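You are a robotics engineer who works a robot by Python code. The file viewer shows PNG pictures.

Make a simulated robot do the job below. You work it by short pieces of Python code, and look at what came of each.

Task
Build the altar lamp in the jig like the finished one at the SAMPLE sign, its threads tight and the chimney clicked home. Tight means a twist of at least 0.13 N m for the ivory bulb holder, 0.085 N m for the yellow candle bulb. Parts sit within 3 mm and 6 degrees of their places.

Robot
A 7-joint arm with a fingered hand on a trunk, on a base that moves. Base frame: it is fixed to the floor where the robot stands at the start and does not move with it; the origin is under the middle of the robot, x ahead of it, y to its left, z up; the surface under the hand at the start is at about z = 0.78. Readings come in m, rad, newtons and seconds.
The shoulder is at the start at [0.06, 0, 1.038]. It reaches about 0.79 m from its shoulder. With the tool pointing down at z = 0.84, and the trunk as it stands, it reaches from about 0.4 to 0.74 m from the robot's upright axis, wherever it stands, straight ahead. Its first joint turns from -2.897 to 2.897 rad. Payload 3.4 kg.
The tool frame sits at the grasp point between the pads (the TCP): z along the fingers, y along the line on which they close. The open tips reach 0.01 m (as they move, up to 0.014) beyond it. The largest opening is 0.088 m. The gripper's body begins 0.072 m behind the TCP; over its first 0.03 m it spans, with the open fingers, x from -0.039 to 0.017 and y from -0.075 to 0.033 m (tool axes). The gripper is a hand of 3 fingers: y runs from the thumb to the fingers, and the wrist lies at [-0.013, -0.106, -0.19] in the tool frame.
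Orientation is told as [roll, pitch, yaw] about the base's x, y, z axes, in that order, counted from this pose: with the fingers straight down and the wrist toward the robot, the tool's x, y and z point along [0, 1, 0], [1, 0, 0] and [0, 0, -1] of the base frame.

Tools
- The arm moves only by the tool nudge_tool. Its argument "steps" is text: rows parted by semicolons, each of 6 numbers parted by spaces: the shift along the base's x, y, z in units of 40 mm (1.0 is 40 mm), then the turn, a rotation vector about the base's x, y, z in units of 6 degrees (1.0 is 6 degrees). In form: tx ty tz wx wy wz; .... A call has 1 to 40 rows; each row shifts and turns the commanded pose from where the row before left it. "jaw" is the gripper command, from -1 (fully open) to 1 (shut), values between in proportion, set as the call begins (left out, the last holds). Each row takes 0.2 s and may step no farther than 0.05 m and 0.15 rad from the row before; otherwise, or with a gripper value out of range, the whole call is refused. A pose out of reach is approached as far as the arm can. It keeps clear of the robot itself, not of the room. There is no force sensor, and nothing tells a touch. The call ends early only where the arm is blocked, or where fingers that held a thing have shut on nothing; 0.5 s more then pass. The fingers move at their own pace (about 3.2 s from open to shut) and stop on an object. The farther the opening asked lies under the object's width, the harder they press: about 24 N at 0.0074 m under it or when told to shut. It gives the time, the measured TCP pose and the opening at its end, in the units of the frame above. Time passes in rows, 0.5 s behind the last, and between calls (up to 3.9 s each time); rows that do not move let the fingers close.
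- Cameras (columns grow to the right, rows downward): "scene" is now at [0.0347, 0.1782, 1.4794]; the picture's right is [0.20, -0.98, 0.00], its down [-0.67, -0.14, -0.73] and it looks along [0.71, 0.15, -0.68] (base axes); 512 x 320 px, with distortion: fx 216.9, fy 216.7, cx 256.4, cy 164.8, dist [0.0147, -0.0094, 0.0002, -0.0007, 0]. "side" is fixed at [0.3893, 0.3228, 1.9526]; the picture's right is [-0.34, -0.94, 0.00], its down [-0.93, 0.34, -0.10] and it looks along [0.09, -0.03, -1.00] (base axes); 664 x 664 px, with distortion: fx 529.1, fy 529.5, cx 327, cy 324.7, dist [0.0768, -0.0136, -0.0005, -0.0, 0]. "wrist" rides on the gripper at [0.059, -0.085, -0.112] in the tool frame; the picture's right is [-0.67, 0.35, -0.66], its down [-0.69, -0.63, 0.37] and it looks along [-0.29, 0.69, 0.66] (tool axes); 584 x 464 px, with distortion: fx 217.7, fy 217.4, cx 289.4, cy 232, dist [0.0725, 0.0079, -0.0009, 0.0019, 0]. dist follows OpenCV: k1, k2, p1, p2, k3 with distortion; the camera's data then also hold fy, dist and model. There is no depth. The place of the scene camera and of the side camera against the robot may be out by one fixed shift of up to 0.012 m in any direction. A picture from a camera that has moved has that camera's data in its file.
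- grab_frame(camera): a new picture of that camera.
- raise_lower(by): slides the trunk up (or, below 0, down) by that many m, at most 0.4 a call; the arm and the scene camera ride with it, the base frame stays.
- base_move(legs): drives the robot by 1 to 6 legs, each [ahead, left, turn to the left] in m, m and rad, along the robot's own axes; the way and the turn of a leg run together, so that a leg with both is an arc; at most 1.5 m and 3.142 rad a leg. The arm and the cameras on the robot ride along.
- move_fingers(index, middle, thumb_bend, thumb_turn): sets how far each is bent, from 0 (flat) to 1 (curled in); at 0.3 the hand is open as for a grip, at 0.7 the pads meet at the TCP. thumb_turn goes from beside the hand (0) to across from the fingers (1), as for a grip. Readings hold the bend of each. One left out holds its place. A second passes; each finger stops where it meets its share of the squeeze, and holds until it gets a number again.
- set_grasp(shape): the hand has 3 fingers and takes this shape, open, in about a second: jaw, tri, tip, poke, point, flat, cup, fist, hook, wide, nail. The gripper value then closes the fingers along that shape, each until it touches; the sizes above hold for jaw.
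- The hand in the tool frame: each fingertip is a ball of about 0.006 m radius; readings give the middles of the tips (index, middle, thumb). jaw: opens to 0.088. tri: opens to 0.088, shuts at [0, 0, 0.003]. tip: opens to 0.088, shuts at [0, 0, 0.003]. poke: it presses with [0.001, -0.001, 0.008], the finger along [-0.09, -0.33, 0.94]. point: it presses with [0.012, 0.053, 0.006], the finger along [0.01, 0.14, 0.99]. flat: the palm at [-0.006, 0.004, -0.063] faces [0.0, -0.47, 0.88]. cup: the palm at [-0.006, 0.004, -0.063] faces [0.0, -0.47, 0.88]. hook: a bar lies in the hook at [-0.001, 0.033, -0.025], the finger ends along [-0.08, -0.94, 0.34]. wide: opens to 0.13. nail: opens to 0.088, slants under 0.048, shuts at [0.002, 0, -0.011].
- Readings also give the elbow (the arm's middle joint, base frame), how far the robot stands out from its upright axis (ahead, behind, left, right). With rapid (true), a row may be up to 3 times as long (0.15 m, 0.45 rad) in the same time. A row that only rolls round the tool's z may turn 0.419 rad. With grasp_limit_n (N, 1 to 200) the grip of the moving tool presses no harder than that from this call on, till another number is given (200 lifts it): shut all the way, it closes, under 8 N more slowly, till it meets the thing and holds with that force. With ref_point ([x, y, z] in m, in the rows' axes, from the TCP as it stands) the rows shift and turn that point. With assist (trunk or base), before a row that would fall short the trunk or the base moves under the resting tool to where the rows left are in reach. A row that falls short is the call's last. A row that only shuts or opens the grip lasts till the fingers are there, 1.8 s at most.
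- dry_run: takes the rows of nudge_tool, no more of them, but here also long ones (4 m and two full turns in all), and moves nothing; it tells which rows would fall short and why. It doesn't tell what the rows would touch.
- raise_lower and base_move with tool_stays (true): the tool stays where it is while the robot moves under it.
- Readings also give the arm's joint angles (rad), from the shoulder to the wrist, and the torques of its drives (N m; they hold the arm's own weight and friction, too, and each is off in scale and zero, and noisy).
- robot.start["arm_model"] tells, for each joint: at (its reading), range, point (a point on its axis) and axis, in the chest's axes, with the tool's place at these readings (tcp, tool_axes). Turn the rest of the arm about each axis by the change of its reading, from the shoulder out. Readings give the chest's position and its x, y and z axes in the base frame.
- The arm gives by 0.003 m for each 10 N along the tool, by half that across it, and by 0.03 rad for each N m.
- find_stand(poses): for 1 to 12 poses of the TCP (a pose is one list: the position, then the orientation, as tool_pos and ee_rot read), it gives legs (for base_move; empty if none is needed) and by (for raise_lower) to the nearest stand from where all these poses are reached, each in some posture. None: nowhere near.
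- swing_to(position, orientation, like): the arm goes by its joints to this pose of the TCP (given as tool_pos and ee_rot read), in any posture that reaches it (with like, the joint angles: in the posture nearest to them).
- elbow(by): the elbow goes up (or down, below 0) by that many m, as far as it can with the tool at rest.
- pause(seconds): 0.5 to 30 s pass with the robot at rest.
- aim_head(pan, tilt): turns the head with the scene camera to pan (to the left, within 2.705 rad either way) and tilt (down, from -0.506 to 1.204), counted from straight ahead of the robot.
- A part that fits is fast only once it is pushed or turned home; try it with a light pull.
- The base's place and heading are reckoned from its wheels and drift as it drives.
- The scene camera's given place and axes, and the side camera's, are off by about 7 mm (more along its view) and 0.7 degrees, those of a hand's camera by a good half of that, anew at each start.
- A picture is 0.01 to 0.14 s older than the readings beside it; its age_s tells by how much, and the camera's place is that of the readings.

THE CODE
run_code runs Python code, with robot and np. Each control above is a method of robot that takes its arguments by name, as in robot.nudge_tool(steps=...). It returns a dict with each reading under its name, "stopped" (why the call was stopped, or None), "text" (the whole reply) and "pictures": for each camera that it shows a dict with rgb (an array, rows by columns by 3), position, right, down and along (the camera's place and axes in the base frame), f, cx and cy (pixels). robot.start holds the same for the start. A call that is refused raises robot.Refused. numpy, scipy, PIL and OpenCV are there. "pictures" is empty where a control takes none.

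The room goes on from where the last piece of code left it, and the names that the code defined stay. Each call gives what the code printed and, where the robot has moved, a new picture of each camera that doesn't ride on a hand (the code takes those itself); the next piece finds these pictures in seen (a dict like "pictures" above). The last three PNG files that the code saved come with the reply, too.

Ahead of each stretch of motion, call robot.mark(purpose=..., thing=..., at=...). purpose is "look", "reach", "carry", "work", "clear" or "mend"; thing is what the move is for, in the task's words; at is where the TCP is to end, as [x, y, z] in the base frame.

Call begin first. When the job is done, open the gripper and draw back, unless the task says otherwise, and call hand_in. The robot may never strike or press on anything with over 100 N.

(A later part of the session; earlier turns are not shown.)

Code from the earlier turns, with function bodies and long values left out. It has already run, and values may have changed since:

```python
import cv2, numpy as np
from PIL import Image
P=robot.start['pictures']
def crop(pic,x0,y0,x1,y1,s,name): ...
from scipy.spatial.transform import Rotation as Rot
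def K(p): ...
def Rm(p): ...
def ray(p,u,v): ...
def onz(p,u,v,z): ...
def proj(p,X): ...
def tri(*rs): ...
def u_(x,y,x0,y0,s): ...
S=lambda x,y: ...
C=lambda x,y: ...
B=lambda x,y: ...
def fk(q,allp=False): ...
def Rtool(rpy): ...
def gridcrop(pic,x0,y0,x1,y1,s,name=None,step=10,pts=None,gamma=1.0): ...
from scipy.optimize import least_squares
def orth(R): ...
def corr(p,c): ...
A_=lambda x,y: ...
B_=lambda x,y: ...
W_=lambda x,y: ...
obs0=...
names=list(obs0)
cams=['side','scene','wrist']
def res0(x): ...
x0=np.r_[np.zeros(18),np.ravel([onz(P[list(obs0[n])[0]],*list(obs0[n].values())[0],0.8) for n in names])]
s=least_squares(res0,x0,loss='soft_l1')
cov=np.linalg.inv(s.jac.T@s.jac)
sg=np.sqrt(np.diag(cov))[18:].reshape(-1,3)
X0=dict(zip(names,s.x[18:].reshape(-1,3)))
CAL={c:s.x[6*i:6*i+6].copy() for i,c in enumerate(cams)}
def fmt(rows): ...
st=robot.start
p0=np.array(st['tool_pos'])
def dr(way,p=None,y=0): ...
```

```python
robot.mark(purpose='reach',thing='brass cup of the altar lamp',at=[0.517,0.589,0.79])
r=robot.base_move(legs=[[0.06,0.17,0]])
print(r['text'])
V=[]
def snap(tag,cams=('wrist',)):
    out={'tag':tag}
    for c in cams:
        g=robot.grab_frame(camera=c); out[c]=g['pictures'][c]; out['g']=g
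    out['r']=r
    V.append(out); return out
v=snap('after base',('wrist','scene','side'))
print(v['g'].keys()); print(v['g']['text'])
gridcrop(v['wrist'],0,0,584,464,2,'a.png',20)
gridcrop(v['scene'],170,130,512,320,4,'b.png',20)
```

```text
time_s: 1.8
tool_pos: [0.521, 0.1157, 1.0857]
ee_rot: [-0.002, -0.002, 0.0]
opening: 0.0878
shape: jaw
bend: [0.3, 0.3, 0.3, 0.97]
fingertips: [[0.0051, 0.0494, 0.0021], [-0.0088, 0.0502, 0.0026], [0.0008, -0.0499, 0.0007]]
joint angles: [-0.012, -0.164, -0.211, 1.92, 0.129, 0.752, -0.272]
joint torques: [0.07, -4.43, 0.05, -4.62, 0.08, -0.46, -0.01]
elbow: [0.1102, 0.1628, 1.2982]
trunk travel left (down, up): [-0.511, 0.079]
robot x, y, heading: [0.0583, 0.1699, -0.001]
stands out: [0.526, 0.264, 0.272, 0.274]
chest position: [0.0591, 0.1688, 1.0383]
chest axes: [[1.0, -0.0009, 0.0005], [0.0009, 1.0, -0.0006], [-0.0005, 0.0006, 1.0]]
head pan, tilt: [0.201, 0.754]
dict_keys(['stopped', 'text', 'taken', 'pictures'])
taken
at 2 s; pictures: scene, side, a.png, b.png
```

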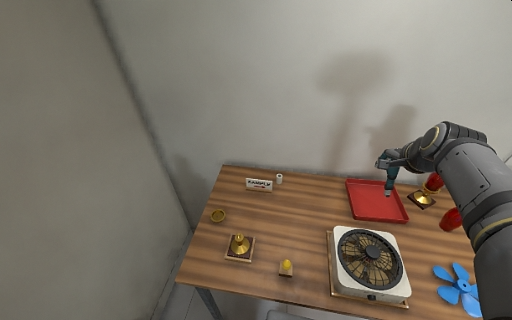

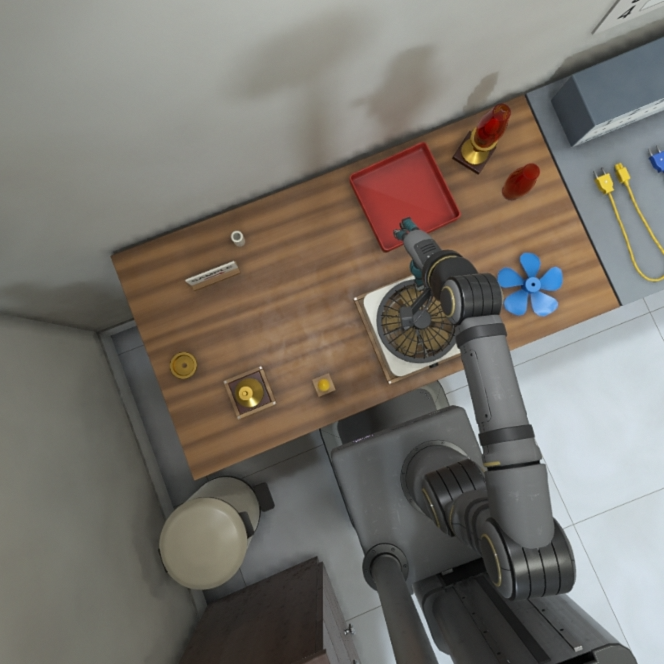

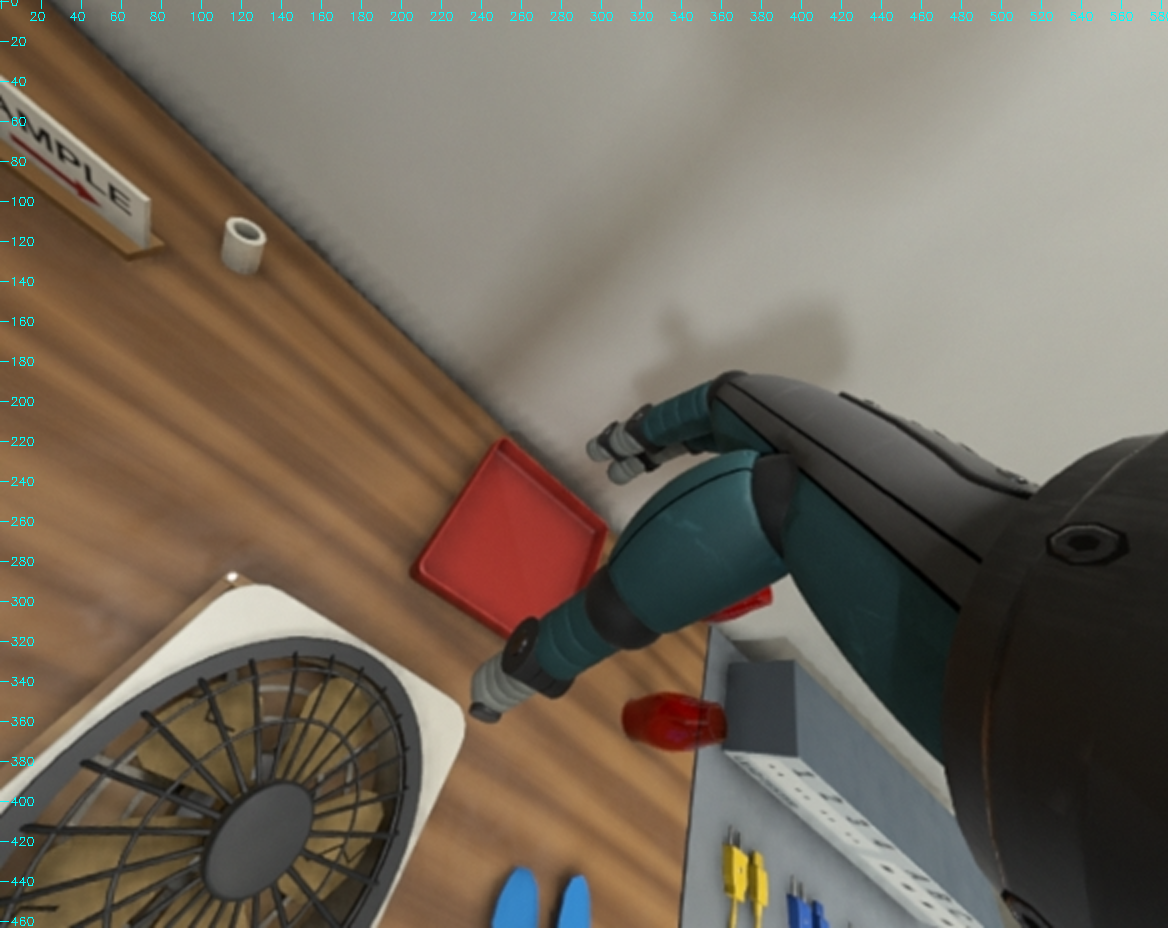

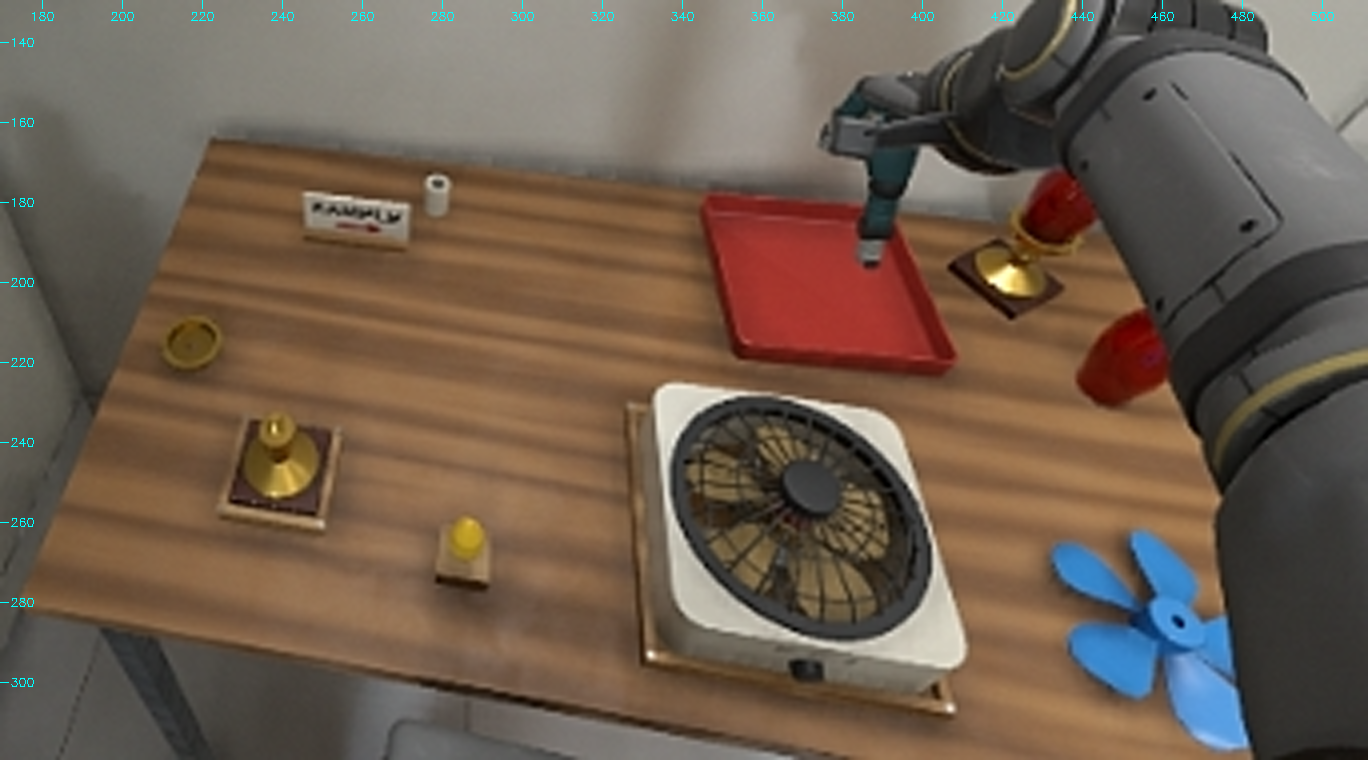

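```python
cmd={'p':np.array(r['tool_pos'],float),'R':Rot.from_euler('xyz',[0,0,-0.001]),'yaw':-0.001}
LOG=[]
def path_rows(way,v=0.04,w=0.13,ease=True):
    pts=[np.r_[cmd['p'],cmd['yaw']]]+[np.r_[x[:3],np.radians(x[3])] for x in way]
    pts=np.array(pts,float)
    L=np.array([max(np.linalg.norm(b[:3]-a[:3])/v,abs(b[3]-a[3])/w,1e-6) for a,b in zip(pts[:-1],pts[1:])])
    T=np.r_[0,np.cumsum(L)]
    n=int(np.ceil(T[-1]-1e-6)) if T[-1]>1e-3 else 1
    wt=np.ones(n)
    if ease and n>=2: wt=np.r_[0.5,np.ones(n-1),0.5]
    s=np.r_[0,np.cumsum(wt)]/wt.sum()*T[-1]
    Q=np.array([np.interp(s,T,pts[:,k]) for k in range(4)]).T
    d=np.diff(Q,axis=0)
    return [np.r_[x[:3],0,0,x[3]] for x in d],pts[-1]
def show(r):
    print('t',r['time_s'],'stopped',r['stopped'],'pos',r['tool_pos'],'rot',r['ee_rot'],'open',r['opening'],'| cmd',cmd['p'],round(cmd['yaw'],4))
    print('  q',r['joint angles'],'tau',r['joint torques'],'chest',r['chest position'])
def go(way,v=0.04,w=0.13,ease=True,hold=0,**kw):
    global r
    rows,end=path_rows(way,v,w,ease)
    rows+= [np.zeros(6)]*hold
    r=robot.nudge_tool(steps=fmt(rows),**kw)
    cmd['p']=end[:3].copy();cmd['yaw']=end[3]
    LOG.append((cmd['p'].copy(),cmd['yaw'],r));show(r);return r
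def dry(way,v=0.04,w=0.13):
    print(robot.dry_run(steps=fmt(path_rows(way,v,w)[0]))['text'])
dry([[0.47,0.42,0.98,30],[0.49,0.53,0.91,42],[0.517,0.589,0.83,46],[0.517,0.589,0.79,46]])
go([[0.47,0.42,0.98,30]])
print(r['pictures'].keys())
v=snap('way1')
gridcrop(v['wrist'],0,0,584,464,2,'a.png',20)
```

```text
every row is in reach
fingertips at the last pose, as now bent (base frame): [[0.548, 0.626, 0.788], [0.559, 0.617, 0.787], [0.483, 0.551, 0.789]]
t 5.2 stopped None pos [0.4692, 0.418, 0.9816] rot [0.0, -0.001, 0.525] open 0.0878 | cmd [0.47 0.42 0.98] 0.5236
  q [-0.293, 0.009, 0.316, 2.089, -0.134, 0.401, 0.192] tau [0.47, -5.66, -0.2, -4.5, 0.04, -0.44, -0.01] chest [0.0591, 0.1689, 1.0383]
dict_keys([])
at 5 s; pictures: scene, side, a.png
```

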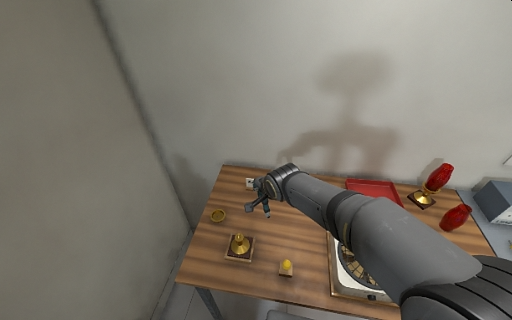

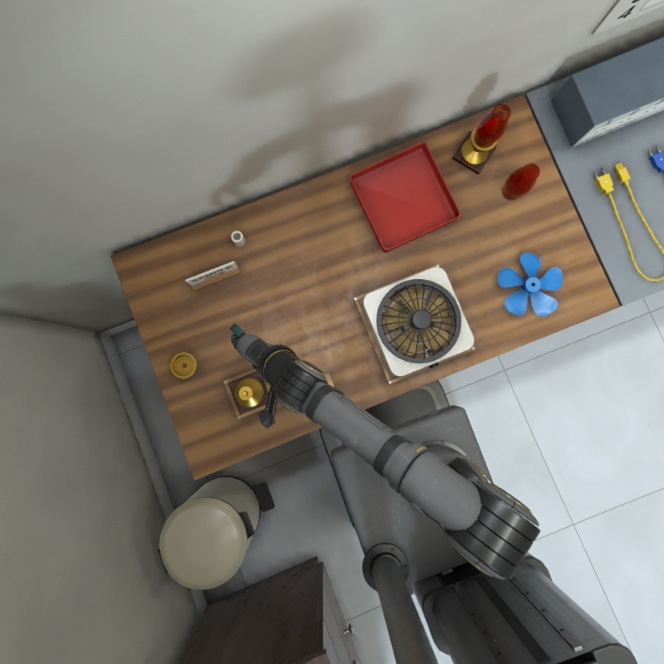

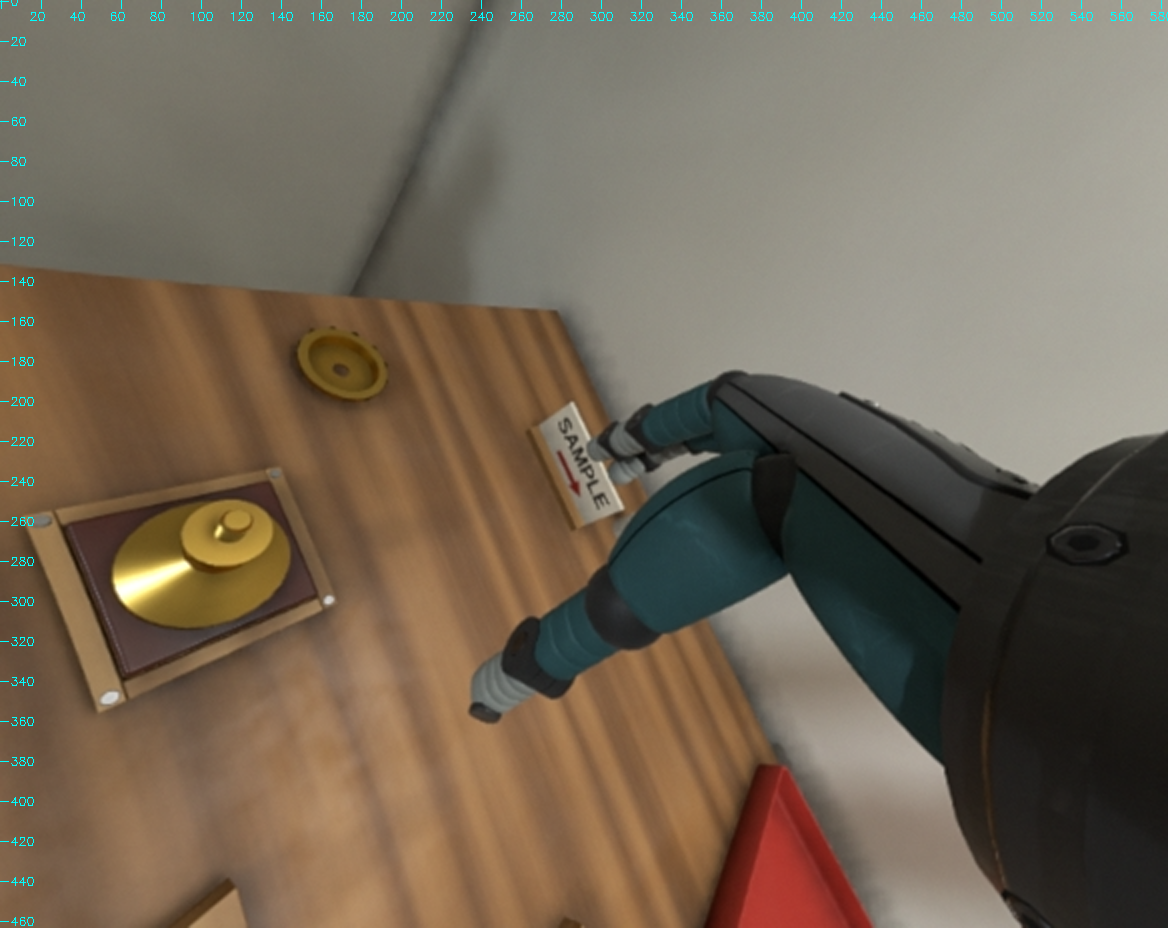

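```python
old=V[-1]['wrist']['position']
V.pop();v=snap('way1',('wrist','scene'))
print(old,v['wrist']['position'])
gridcrop(v['scene'],390,150,490,240,10,'b.png',10)
go([[0.487,0.515,0.92,40]])
v=snap('way2')
gridcrop(v['wrist'],0,0,584,464,2,'a.png',20)
```

```text
[0.3652 0.4253 1.0934] [0.3652 0.4253 1.0934]
t 6.5 stopped None pos [0.4869, 0.5125, 0.9203] rot [-0.004, 0.003, 0.698] open 0.0878 | cmd [0.487 0.515 0.92 ] 0.6981
  q [-0.48, 0.389, 0.297, 1.833, -0.415, 0.312, 0.375] tau [-0.18, -7.9, 0.55, -4.03, -0.11, -0.56, 0.03] chest [0.0592, 0.1691, 1.0383]
at 7 s; pictures: scene, side, b.png, a.png
```

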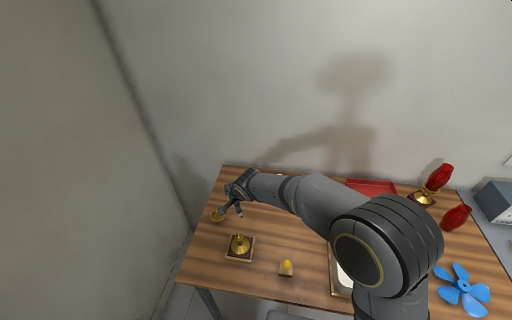

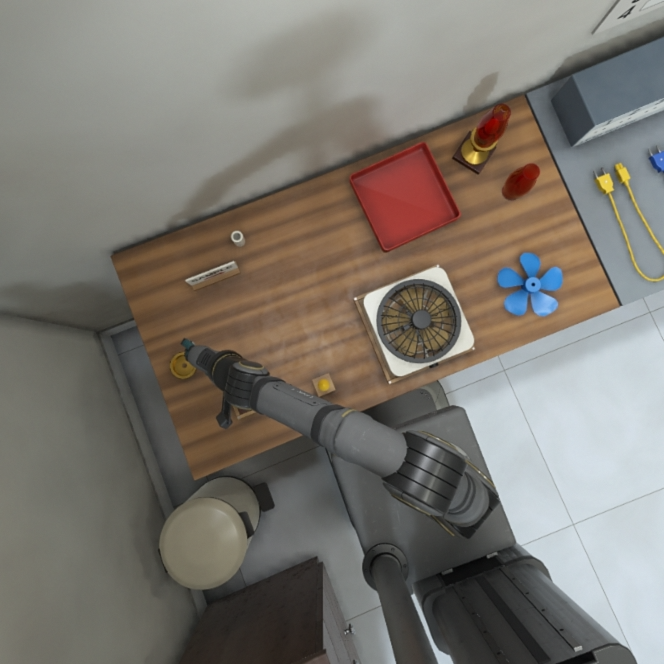

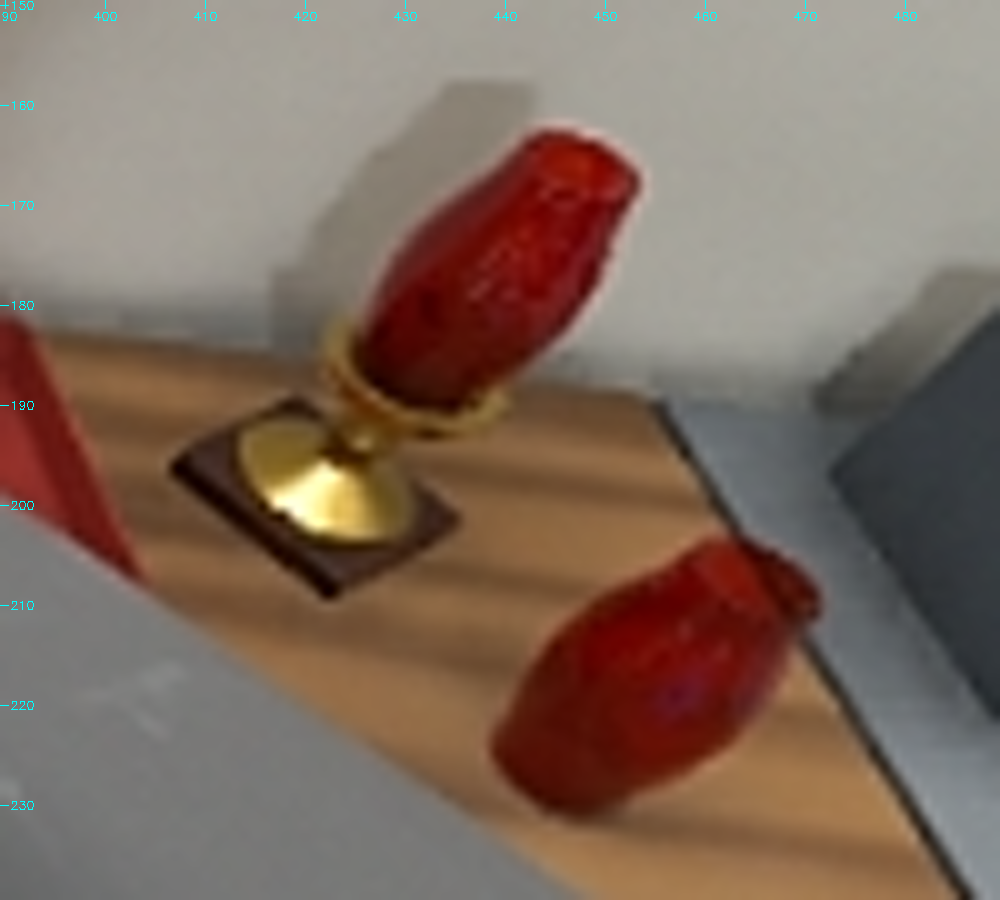

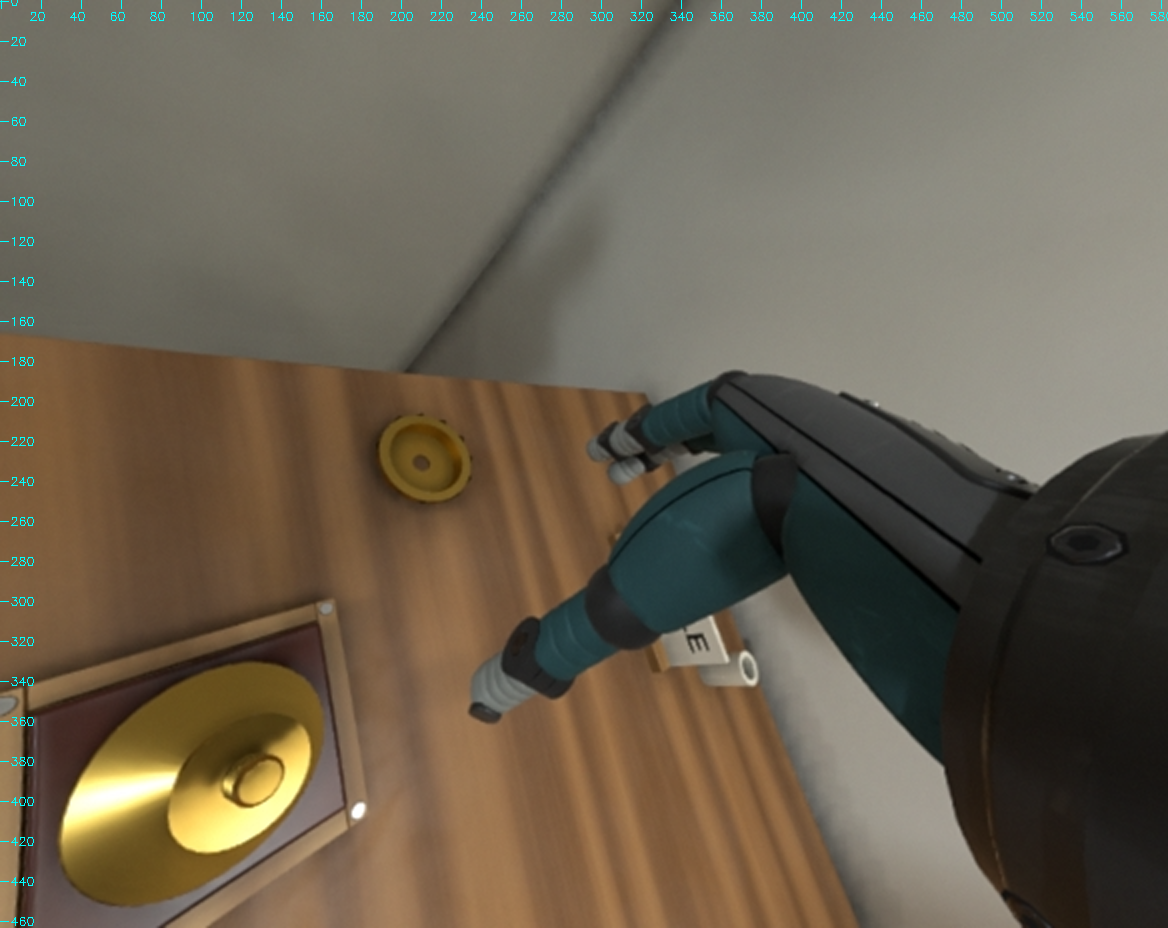

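```python
old=V[-1]['wrist']
V.pop();v=snap('way2',('wrist','scene'))
print(old['position'],v['wrist']['position'],old['along'],v['wrist']['along'])
f=cv2.calcOpticalFlowFarneback(cv2.cvtColor(old['rgb'],7),cv2.cvtColor(v['wrist']['rgb'],7),None,.5,3,25,3,5,1.1,0);print(f[230,212],f[392,127])
VV={x['tag']:x for x in V}
def hcat(ims,name):
    h=max(i.shape[0] for i in ims)
    Image.fromarray(np.hstack([np.pad(i,((0,h-i.shape[0]),(0,4),(0,0))) for i in ims])).save(name)
gridcrop(VV['way1']['wrist'],0,150,210,370,5,'a.png')
gridcrop(VV['way2']['wrist'],0,290,200,464,6,'b.png')
hcat([gridcrop(VV['way1']['wrist'],140,150,200,210,10),gridcrop(VV['way2']['wrist'],180,200,240,260,10)],'c.png')
```

```text
[0.3846 0.5021 1.0319] [0.3846 0.5021 1.0319] [ 0.716   0.2261 -0.6605] [ 0.716   0.2261 -0.6605]
[ 0.0106 -0.0078] [ 0.0019 -0.0033]
at 7 s; pictures: a.png, b.png, c.png
```

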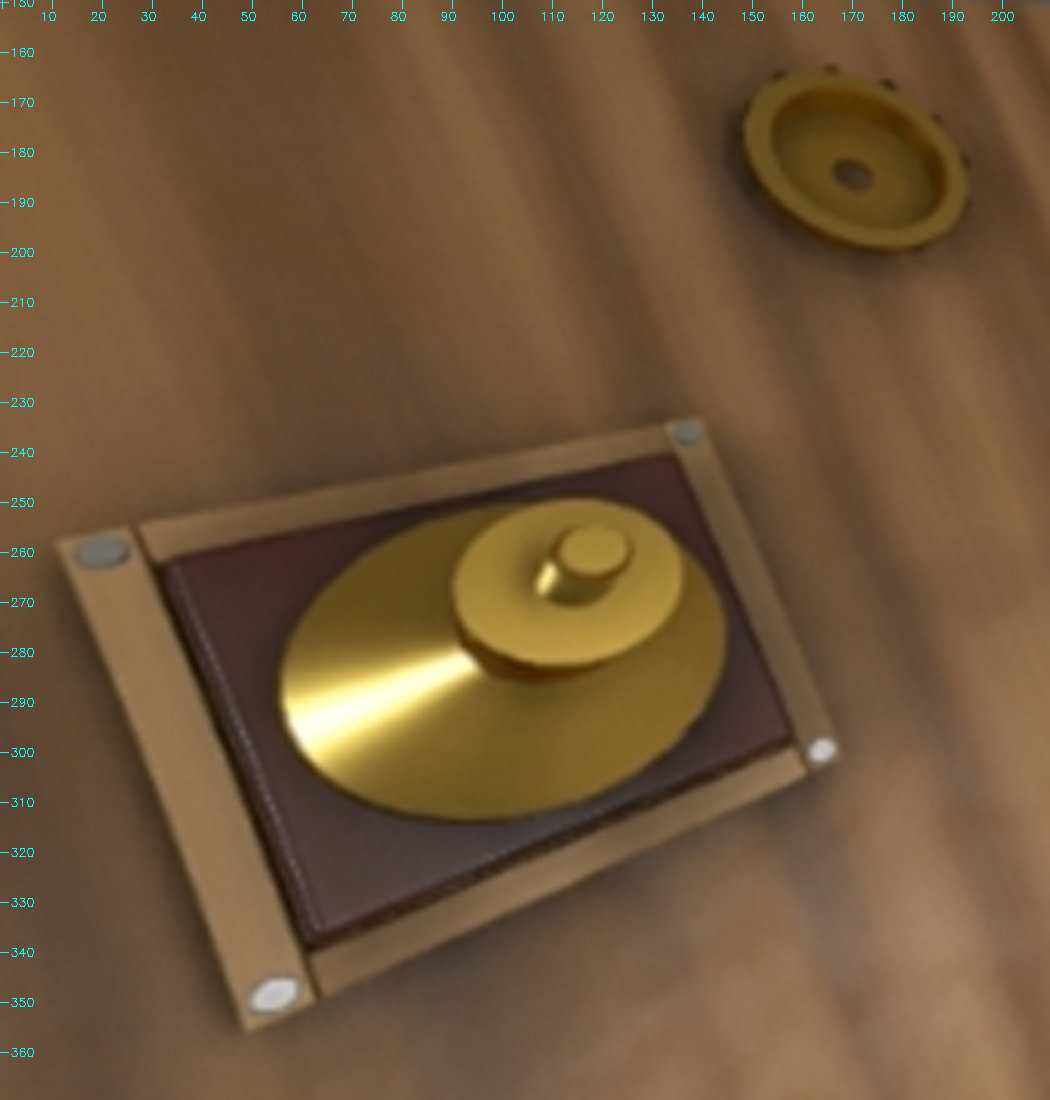

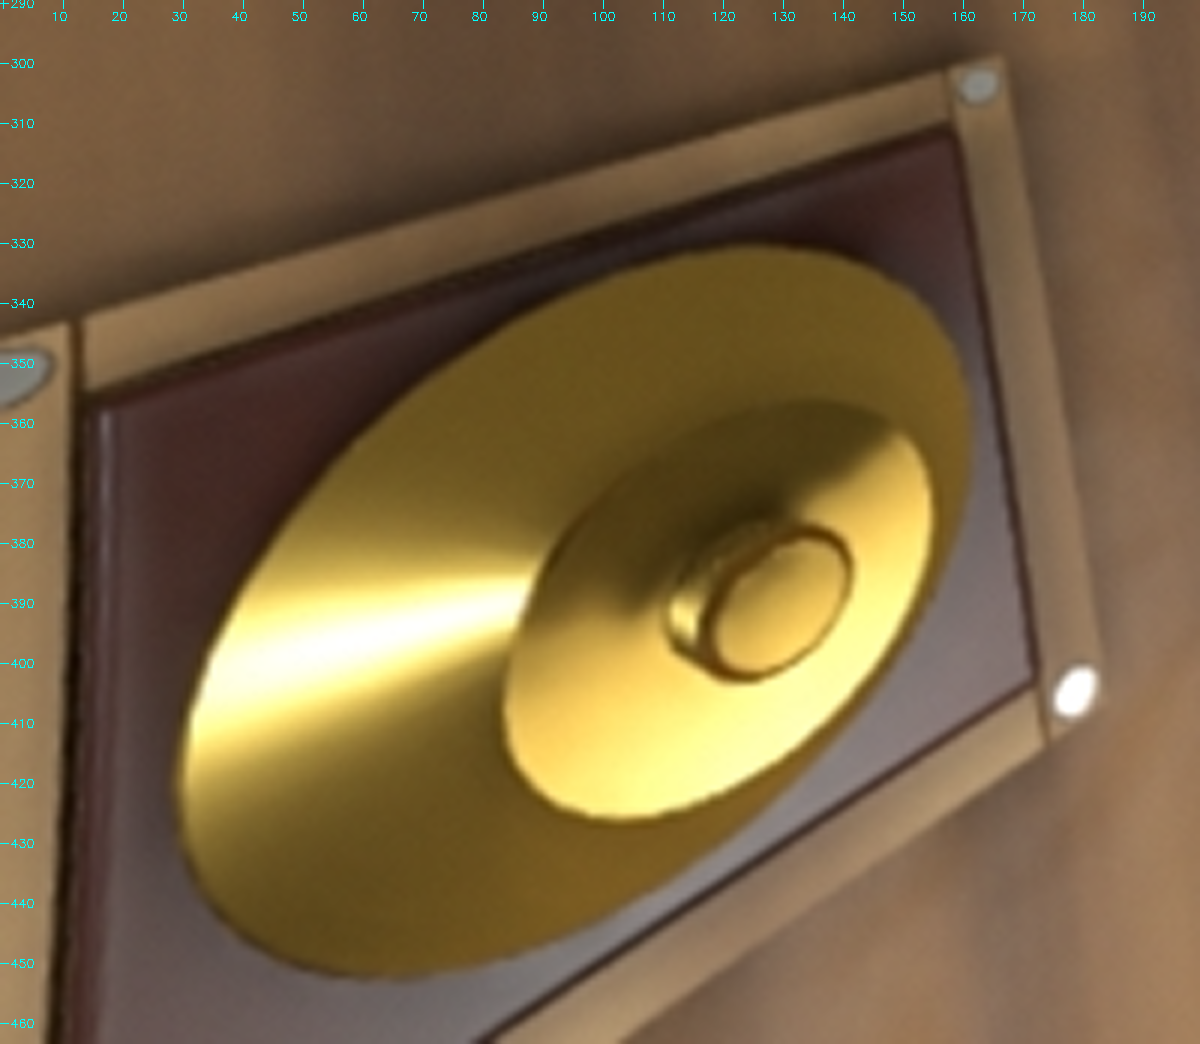

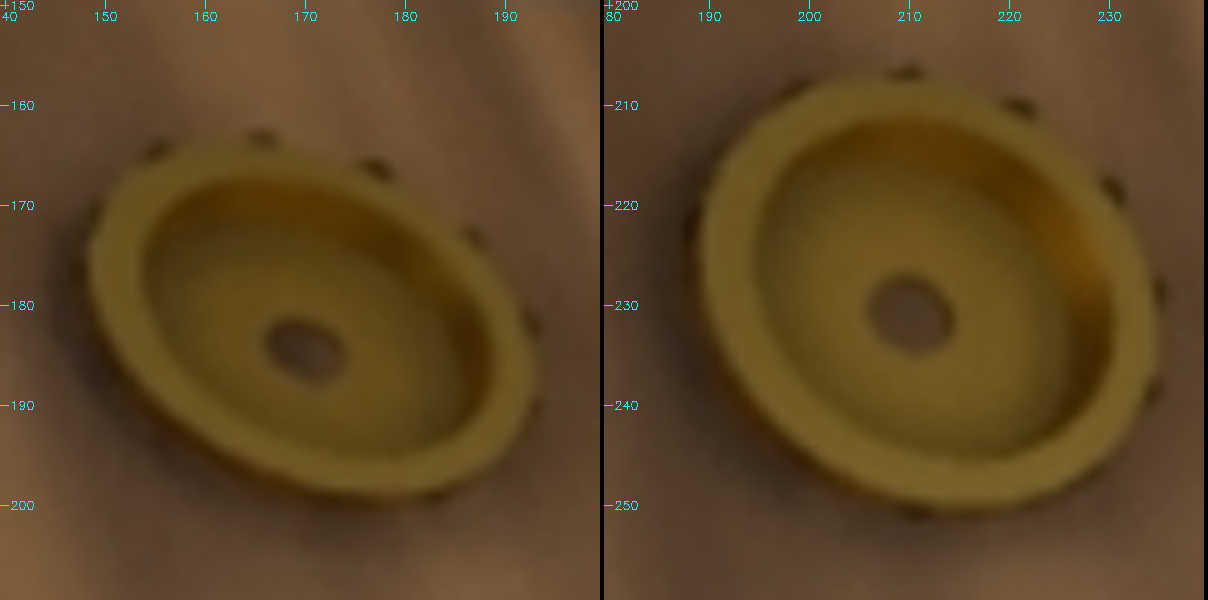

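```python
VIEW={}   # name -> (cam, pic, epoch)
def addview(n,cam,pic,ep=1): VIEW[n]=(cam,pic,ep); PAR.setdefault('v_'+n,np.zeros(6))
PAR={'c_'+c:CAL[c].copy() for c in cams};PAR['ep']=np.zeros(3)
addview('side','side',P['side'],0);addview('scene','scene',P['scene'],0);addview('wrist','wrist',P['wrist'],0)
addview('w1','wrist',VV['after base']['wrist']);addview('s1','scene',VV['after base']['scene'])
addview('way1','wrist',VV['way1']['wrist']);addview('way2','wrist',VV['way2']['wrist'])
OBS=[];EDG={}
def addpt(v,n,uv,sg=0.4,X=None):
    OBS.append((v,n,np.array(uv,float),sg))
    if 'p_'+n not in PAR: PAR['p_'+n]=np.array(X if X is not None else onz(VIEW[v][1],*uv,0.8))
for n in names:
    if n in('stud','cup'):continue
    for c,uv in obs0[n].items(): addpt(c,n,uv,0.35 if n[0] in 'jp' and c!='scene' else 0.9,X0[n])
f=lambda x,y:u_(x,y,0,0,2)
for n,xy in dict(holder=(245,231),tFL=(504,439),tNL=(417,570),pFL=(232,576),hub=(260,837)).items(): addpt('w1',n,f(*xy),0.8)
f=lambda x,y:u_(x,y,170,130,4)
for n,xy in dict(holder=(437,181),pNL=(649,655),pNR=(949,708),hub=(812,486),prop=(1179,622),bulb=(466,537),TFL=(211,140),sL=(948,268),sN=(1012,317)).items(): addpt('s1',n,f(*xy),0.7)
f=lambda x,y:u_(x,y,0,150,5)
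for n,xy in dict(jFL=(687,433),jFR=(822,749),jNR=(274,995),jNL=(102,552)).items(): addpt('way1',n,f(*xy),0.3)
addpt('way1','TFL',u_(557,311,0,0,2),0.8)
f=lambda x,y:u_(x,y,0,290,6)
for n,xy in dict(jFL=(978,86),jFR=(1075,691)).items(): addpt('way2',n,f(*xy),0.3)
addpt('way2','holder',u_(749,668,0,0,2),0.8);addpt('way2','TFL',u_(646,393,0,0,2),0.8)
PAR.update(a_lamp=np.array([.413,.475]),a_cup=np.array([.517,.589]),
  k_foot=np.array([.795,.030]),k_collar=np.array([.86,.015]),k_stud=np.array([.873,.005]),k_rimi=np.array([.798,.022]),k_rimo=np.array([.798,.028]),k_hole=np.array([.783,.0055]))
# circle: name -> (axis, par)
CIR={'foot':'lamp','collar':'lamp','stud':'lamp','rimi':'cup','rimo':'cup','hole':'cup'}
def cam_of(n,PAR):
    cam,pic,ep=VIEW[n];q=corr(pic,PAR['c_'+cam]);d=PAR['v_'+n]
    piv=q['position']+(0.15*q['along'] if cam=='wrist' else 0)
    R=Rot.from_rotvec(d[3:]).as_matrix();pos=piv+R@(q['position']-piv)+d[:3];M=Rm(q)@R.T
    if ep==0:
        e=PAR['ep'];R=Rot.from_rotvec([0,0,e[2]]).as_matrix();pos=R@pos+[e[0],e[1],0];M=M@R.T
    q['position']=pos;q['right'],q['down'],q['along']=M;return q
def undist(p,uv): 
    n=cv2.undistortPointsIter(np.array(uv,float).reshape(-1,1,2),K(p),np.array(p['dist'],float),None,None,(3,100,1e-10))[:,0]
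    return np.c_[n,np.ones(len(n))]
def addedge(v,c,uv,sg=0.3):
    EDG[(v,c)]=(undist(VIEW[v][1],uv),np.array(uv),sg*max(1,np.sqrt(len(uv)/12)))
def circ_res(q,n,ctr,rad):
    d=n@Rm(q);o=q['position'];t=(ctr[2]-o[2])/d[:,2];X=o+d*t[:,None]-ctr
    rr=np.hypot(X[:,0],X[:,1]);e=X/rr[:,None];e[:,2]=0
    g=[t*((e@a)-(e*d).sum(1)*a[2]/d[:,2]) for a in (q['right'],q['down'])]
    return (rr-rad)/np.hypot(*g)*q['f']
FLAT=[['TNL','TFL','TFR','sL','sN'],['pFR','pNR','pNL','pFL'],['jFL','jFR','jNR','jNL'],['tFL','tFR','tNR','tNL']]
EXTRA=[]
def allres(PAR,det=False):
    Q={n:cam_of(n,PAR) for n in VIEW};R={}
    for v,n,uv,sg in OBS: R[(v,n)]=(proj(Q[v],PAR['p_'+n])[0]-uv)/sg
    for (v,c),(n,uv,sg) in EDG.items():
        k=PAR['k_'+c];R[(v,'e_'+c)]=circ_res(Q[v],n,np.r_[PAR['a_'+CIR[c]],k[0]],k[1])/sg
    for c,(a,b) in zip(cams,[(.008,.008),(.008,.008),(.003,.005)]): R[c]=PAR['c_'+c]/np.repeat([a,b],3)
    for n in VIEW: R['v'+n]=PAR['v_'+n]/np.repeat([.0003,.0012],3)
    R['ep']=PAR['ep']/[.003,.003,.004]
    for i,g in enumerate(FLAT):
        z=np.array([PAR['p_'+n][2] for n in g]);R['flat%d'%i]=(z-z.mean())/0.0002
    R['rim']=np.array([(PAR['k_rimi'][0]-PAR['k_rimo'][0])/0.0003])
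    for i,fn in enumerate(EXTRA): R['x%d'%i]=np.atleast_1d(fn(PAR,Q))
    return R if det else np.concatenate(list(R.values()))
def solve(free=None,pr=('c_wrist','a_','k_','ep'),nf=15):
    keys=[k for k in PAR if free is None or k in free];ix=np.r_[0,np.cumsum([len(PAR[k]) for k in keys])]
    def un(x): 
        d=dict(PAR);d.update({k:x[ix[i]:ix[i+1]] for i,k in enumerate(keys)});return d
    s=least_squares(lambda x:allres(un(x)),np.concatenate([PAR[k] for k in keys]),loss='soft_l1',x_scale=0.001,max_nfev=nf,f_scale=1.5)
    PAR.update({k:np.array(v) for k,v in un(s.x).items()})
    sg=np.sqrt(np.diag(np.linalg.pinv(s.jac.T@s.jac)));print('cost',s.cost,len(s.fun))
    for i,k in enumerate(keys):
        if k.startswith(pr):print(k,PAR[k],'+-',np.round(sg[ix[i]:ix[i+1]]*1000,1))
f=lambda L:[u_(x,y,0,150,5) for x,y in L]
addedge('way1','foot',f([(279,700),(330,583),(440,515),(727,630),(680,735),(480,822),(340,785)]),0.5)
addedge('way1','collar',f([(453,590),(575,497),(683,575),(560,666),(490,527),(650,635)]),0.5)
addedge('way1','stud',f([(552,555),(595,522),(633,550),(590,581)]),0.5)
f=lambda L:[u_(x,y,0,290,6) for x,y in L]
addedge('way2','foot',f([(177,790),(290,510),(520,315),(760,243),(970,420),(650,895),(390,980),(230,925)]),0.5)
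addedge('way2','collar',f([(503,700),(620,819),(800,742),(932,520),(820,398),(580,515)]),0.5)
addedge('way2','stud',f([(703,635),(742,681),(852,575),(808,530)]),0.5)
f=lambda L:[u_(x,y,140,150,10) for x,y in L]
addedge('way1','rimi',f([(141,265),(265,177),(492,360),(370,459),(420,238),(215,395)]),0.5)
addedge('way1','rimo',f([(88,265),(240,141),(538,370),(380,496),(190,430)]),0.5)
addedge('way1','hole',f([(263,342),(295,317),(347,360),(315,385)]),0.5)
f=lambda L:[u_(x-604,y,180,200,10) for x,y in L]
addedge('way2','rimi',f([(753,260),(900,116),(1113,320),(965,461),(1050,180),(810,390)]),0.5)
addedge('way2','rimo',f([(698,260),(885,74),(1160,330),(965,507),(770,430)]),0.5)
addedge('way2','hole',f([(866,308),(905,273),(956,320),(915,356)]),0.5)
import time;t=time.time();solve(pr=('c_','a_','k_','ep','p_T','p_h','p_j','p_b'));print(time.time()-t)
```

```text
cost 58.786866272351716 296
c_side [ 0.0049  0.0005  0.0011  0.0033  0.0118 -0.0004] +- [6.4 5.6 4.6 4.8 5.5 3.9]
c_scene [ 0.001  -0.0098 -0.0081 -0.0064 -0.0074  0.0131] +- [3.6 4.8 3.2 5.  4.4 3.7]
c_wrist [0.0025 0.0021 0.0024 0.     0.0005 0.0005] +- [2.6 2.2 3.1 3.1 2.7 2.8]
ep [-0.001   0.0025  0.001 ] +- [1.  1.7 2.1]
p_holder [0.7396 0.3861 0.8219] +- [4.2 3.  4.2]
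p_bulb [0.3733 0.32   0.8282] +- [3.  2.3 7. ]
p_jFL [0.4515 0.5179 0.7946] +- [2.8 2.3 4. ]
p_jFR [0.4544 0.4361 0.7945] +- [2.8 2.2 4. ]
p_jNR [0.3721 0.4328 0.7946] +- [2.5 2.  4. ]
p_jNL [0.3704 0.5146 0.7946] +- [2.6 2.2 4. ]
p_hub [0.4302 0.0872 0.8878] +- [2.6 2.3 4.5]
p_TNL [0.281  0.648  0.7798] +- [3.1 3.3 4.8]
p_TFL [0.8044 0.6635 0.7798] +- [5.4 4.2 4.8]
p_TFR [ 0.8349 -0.3383  0.7798] +- [5.5 5.4 4.8]
a_lamp [0.4124 0.4756] +- [2.6 2.1]
a_cup [0.5154 0.5904] +- [3.7 3.1]
k_foot [0.8002 0.0315] +- [4.2 0.3]
k_collar [0.8569 0.0144] +- [3.8 0.2]
k_stud [0.8735 0.0048] +- [3.7 0.1]
k_rimi [0.7957 0.0224] +- [5.1 0.4]
k_rimo [0.7957 0.0286] +- [5.1 0.5]
k_hole [0.7858 0.0056] +- [5.2 0.3]
4.637550354003906
at 7 s; pictures: none, as the robot has not moved
```

```python
go([[0.5145,0.592,0.825,55]],jaw=-0.8)
v=snap('cup pre');addview('cpre','wrist',v['wrist'])
def toolT(r): return np.array(r['tool_pos']),Rtool(r['ee_rot'])
def tipsW(r):
    p,R=toolT(r);return p+np.array(r['fingertips'])@R.T
def ring(c,rad,n=90): 
    a=np.linspace(0,2*np.pi,n,endpoint=False);return np.array(c)+rad*np.c_[np.cos(a),np.sin(a),0*a]
def cring(c,n=90):
    k=PAR['k_'+c];return ring(np.r_[PAR['a_'+CIR[c]],k[0]],k[1],n)
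def ball(q,c,rad,n=40):
    d=c-q['position'];d/=np.linalg.norm(d);a=np.cross(d,[0,0,1.]);a/=np.linalg.norm(a);b=np.cross(d,a);t=np.linspace(0,2*np.pi,n)
    return proj(q,c+rad*(np.outer(np.cos(t),a)+np.outer(np.sin(t),b)))
q=cam_of('cpre',PAR);print(r['fingertips'])
gridcrop(q,170,190,350,380,6,'b.png',pts=[proj(q,cring(c)) for c in('rimi','rimo','hole')]+[ball(q,t,0.006) for t in tipsW(r)])
gridcrop(v['wrist'],0,0,584,464,2,'a.png',20)
```

```text
t 8.8 stopped None pos [0.5156, 0.5909, 0.8284] rot [-0.002, 0.001, 0.958] open 0.0808 | cmd [0.5145 0.592  0.825 ] 0.9599
  q [-0.468, 0.869, 0.417, 1.436, -0.487, 0.278, 0.112] tau [-0.16, -11.04, 1.52, -3.96, -0.02, -0.45, 0.07] chest [0.0594, 0.1693, 1.0383]
[[0.0051, 0.0451, 0.0039], [-0.0097, 0.046, 0.0033], [0.0001, -0.0469, 0.0014]]
at 9 s; pictures: scene, side, b.png, a.png
```

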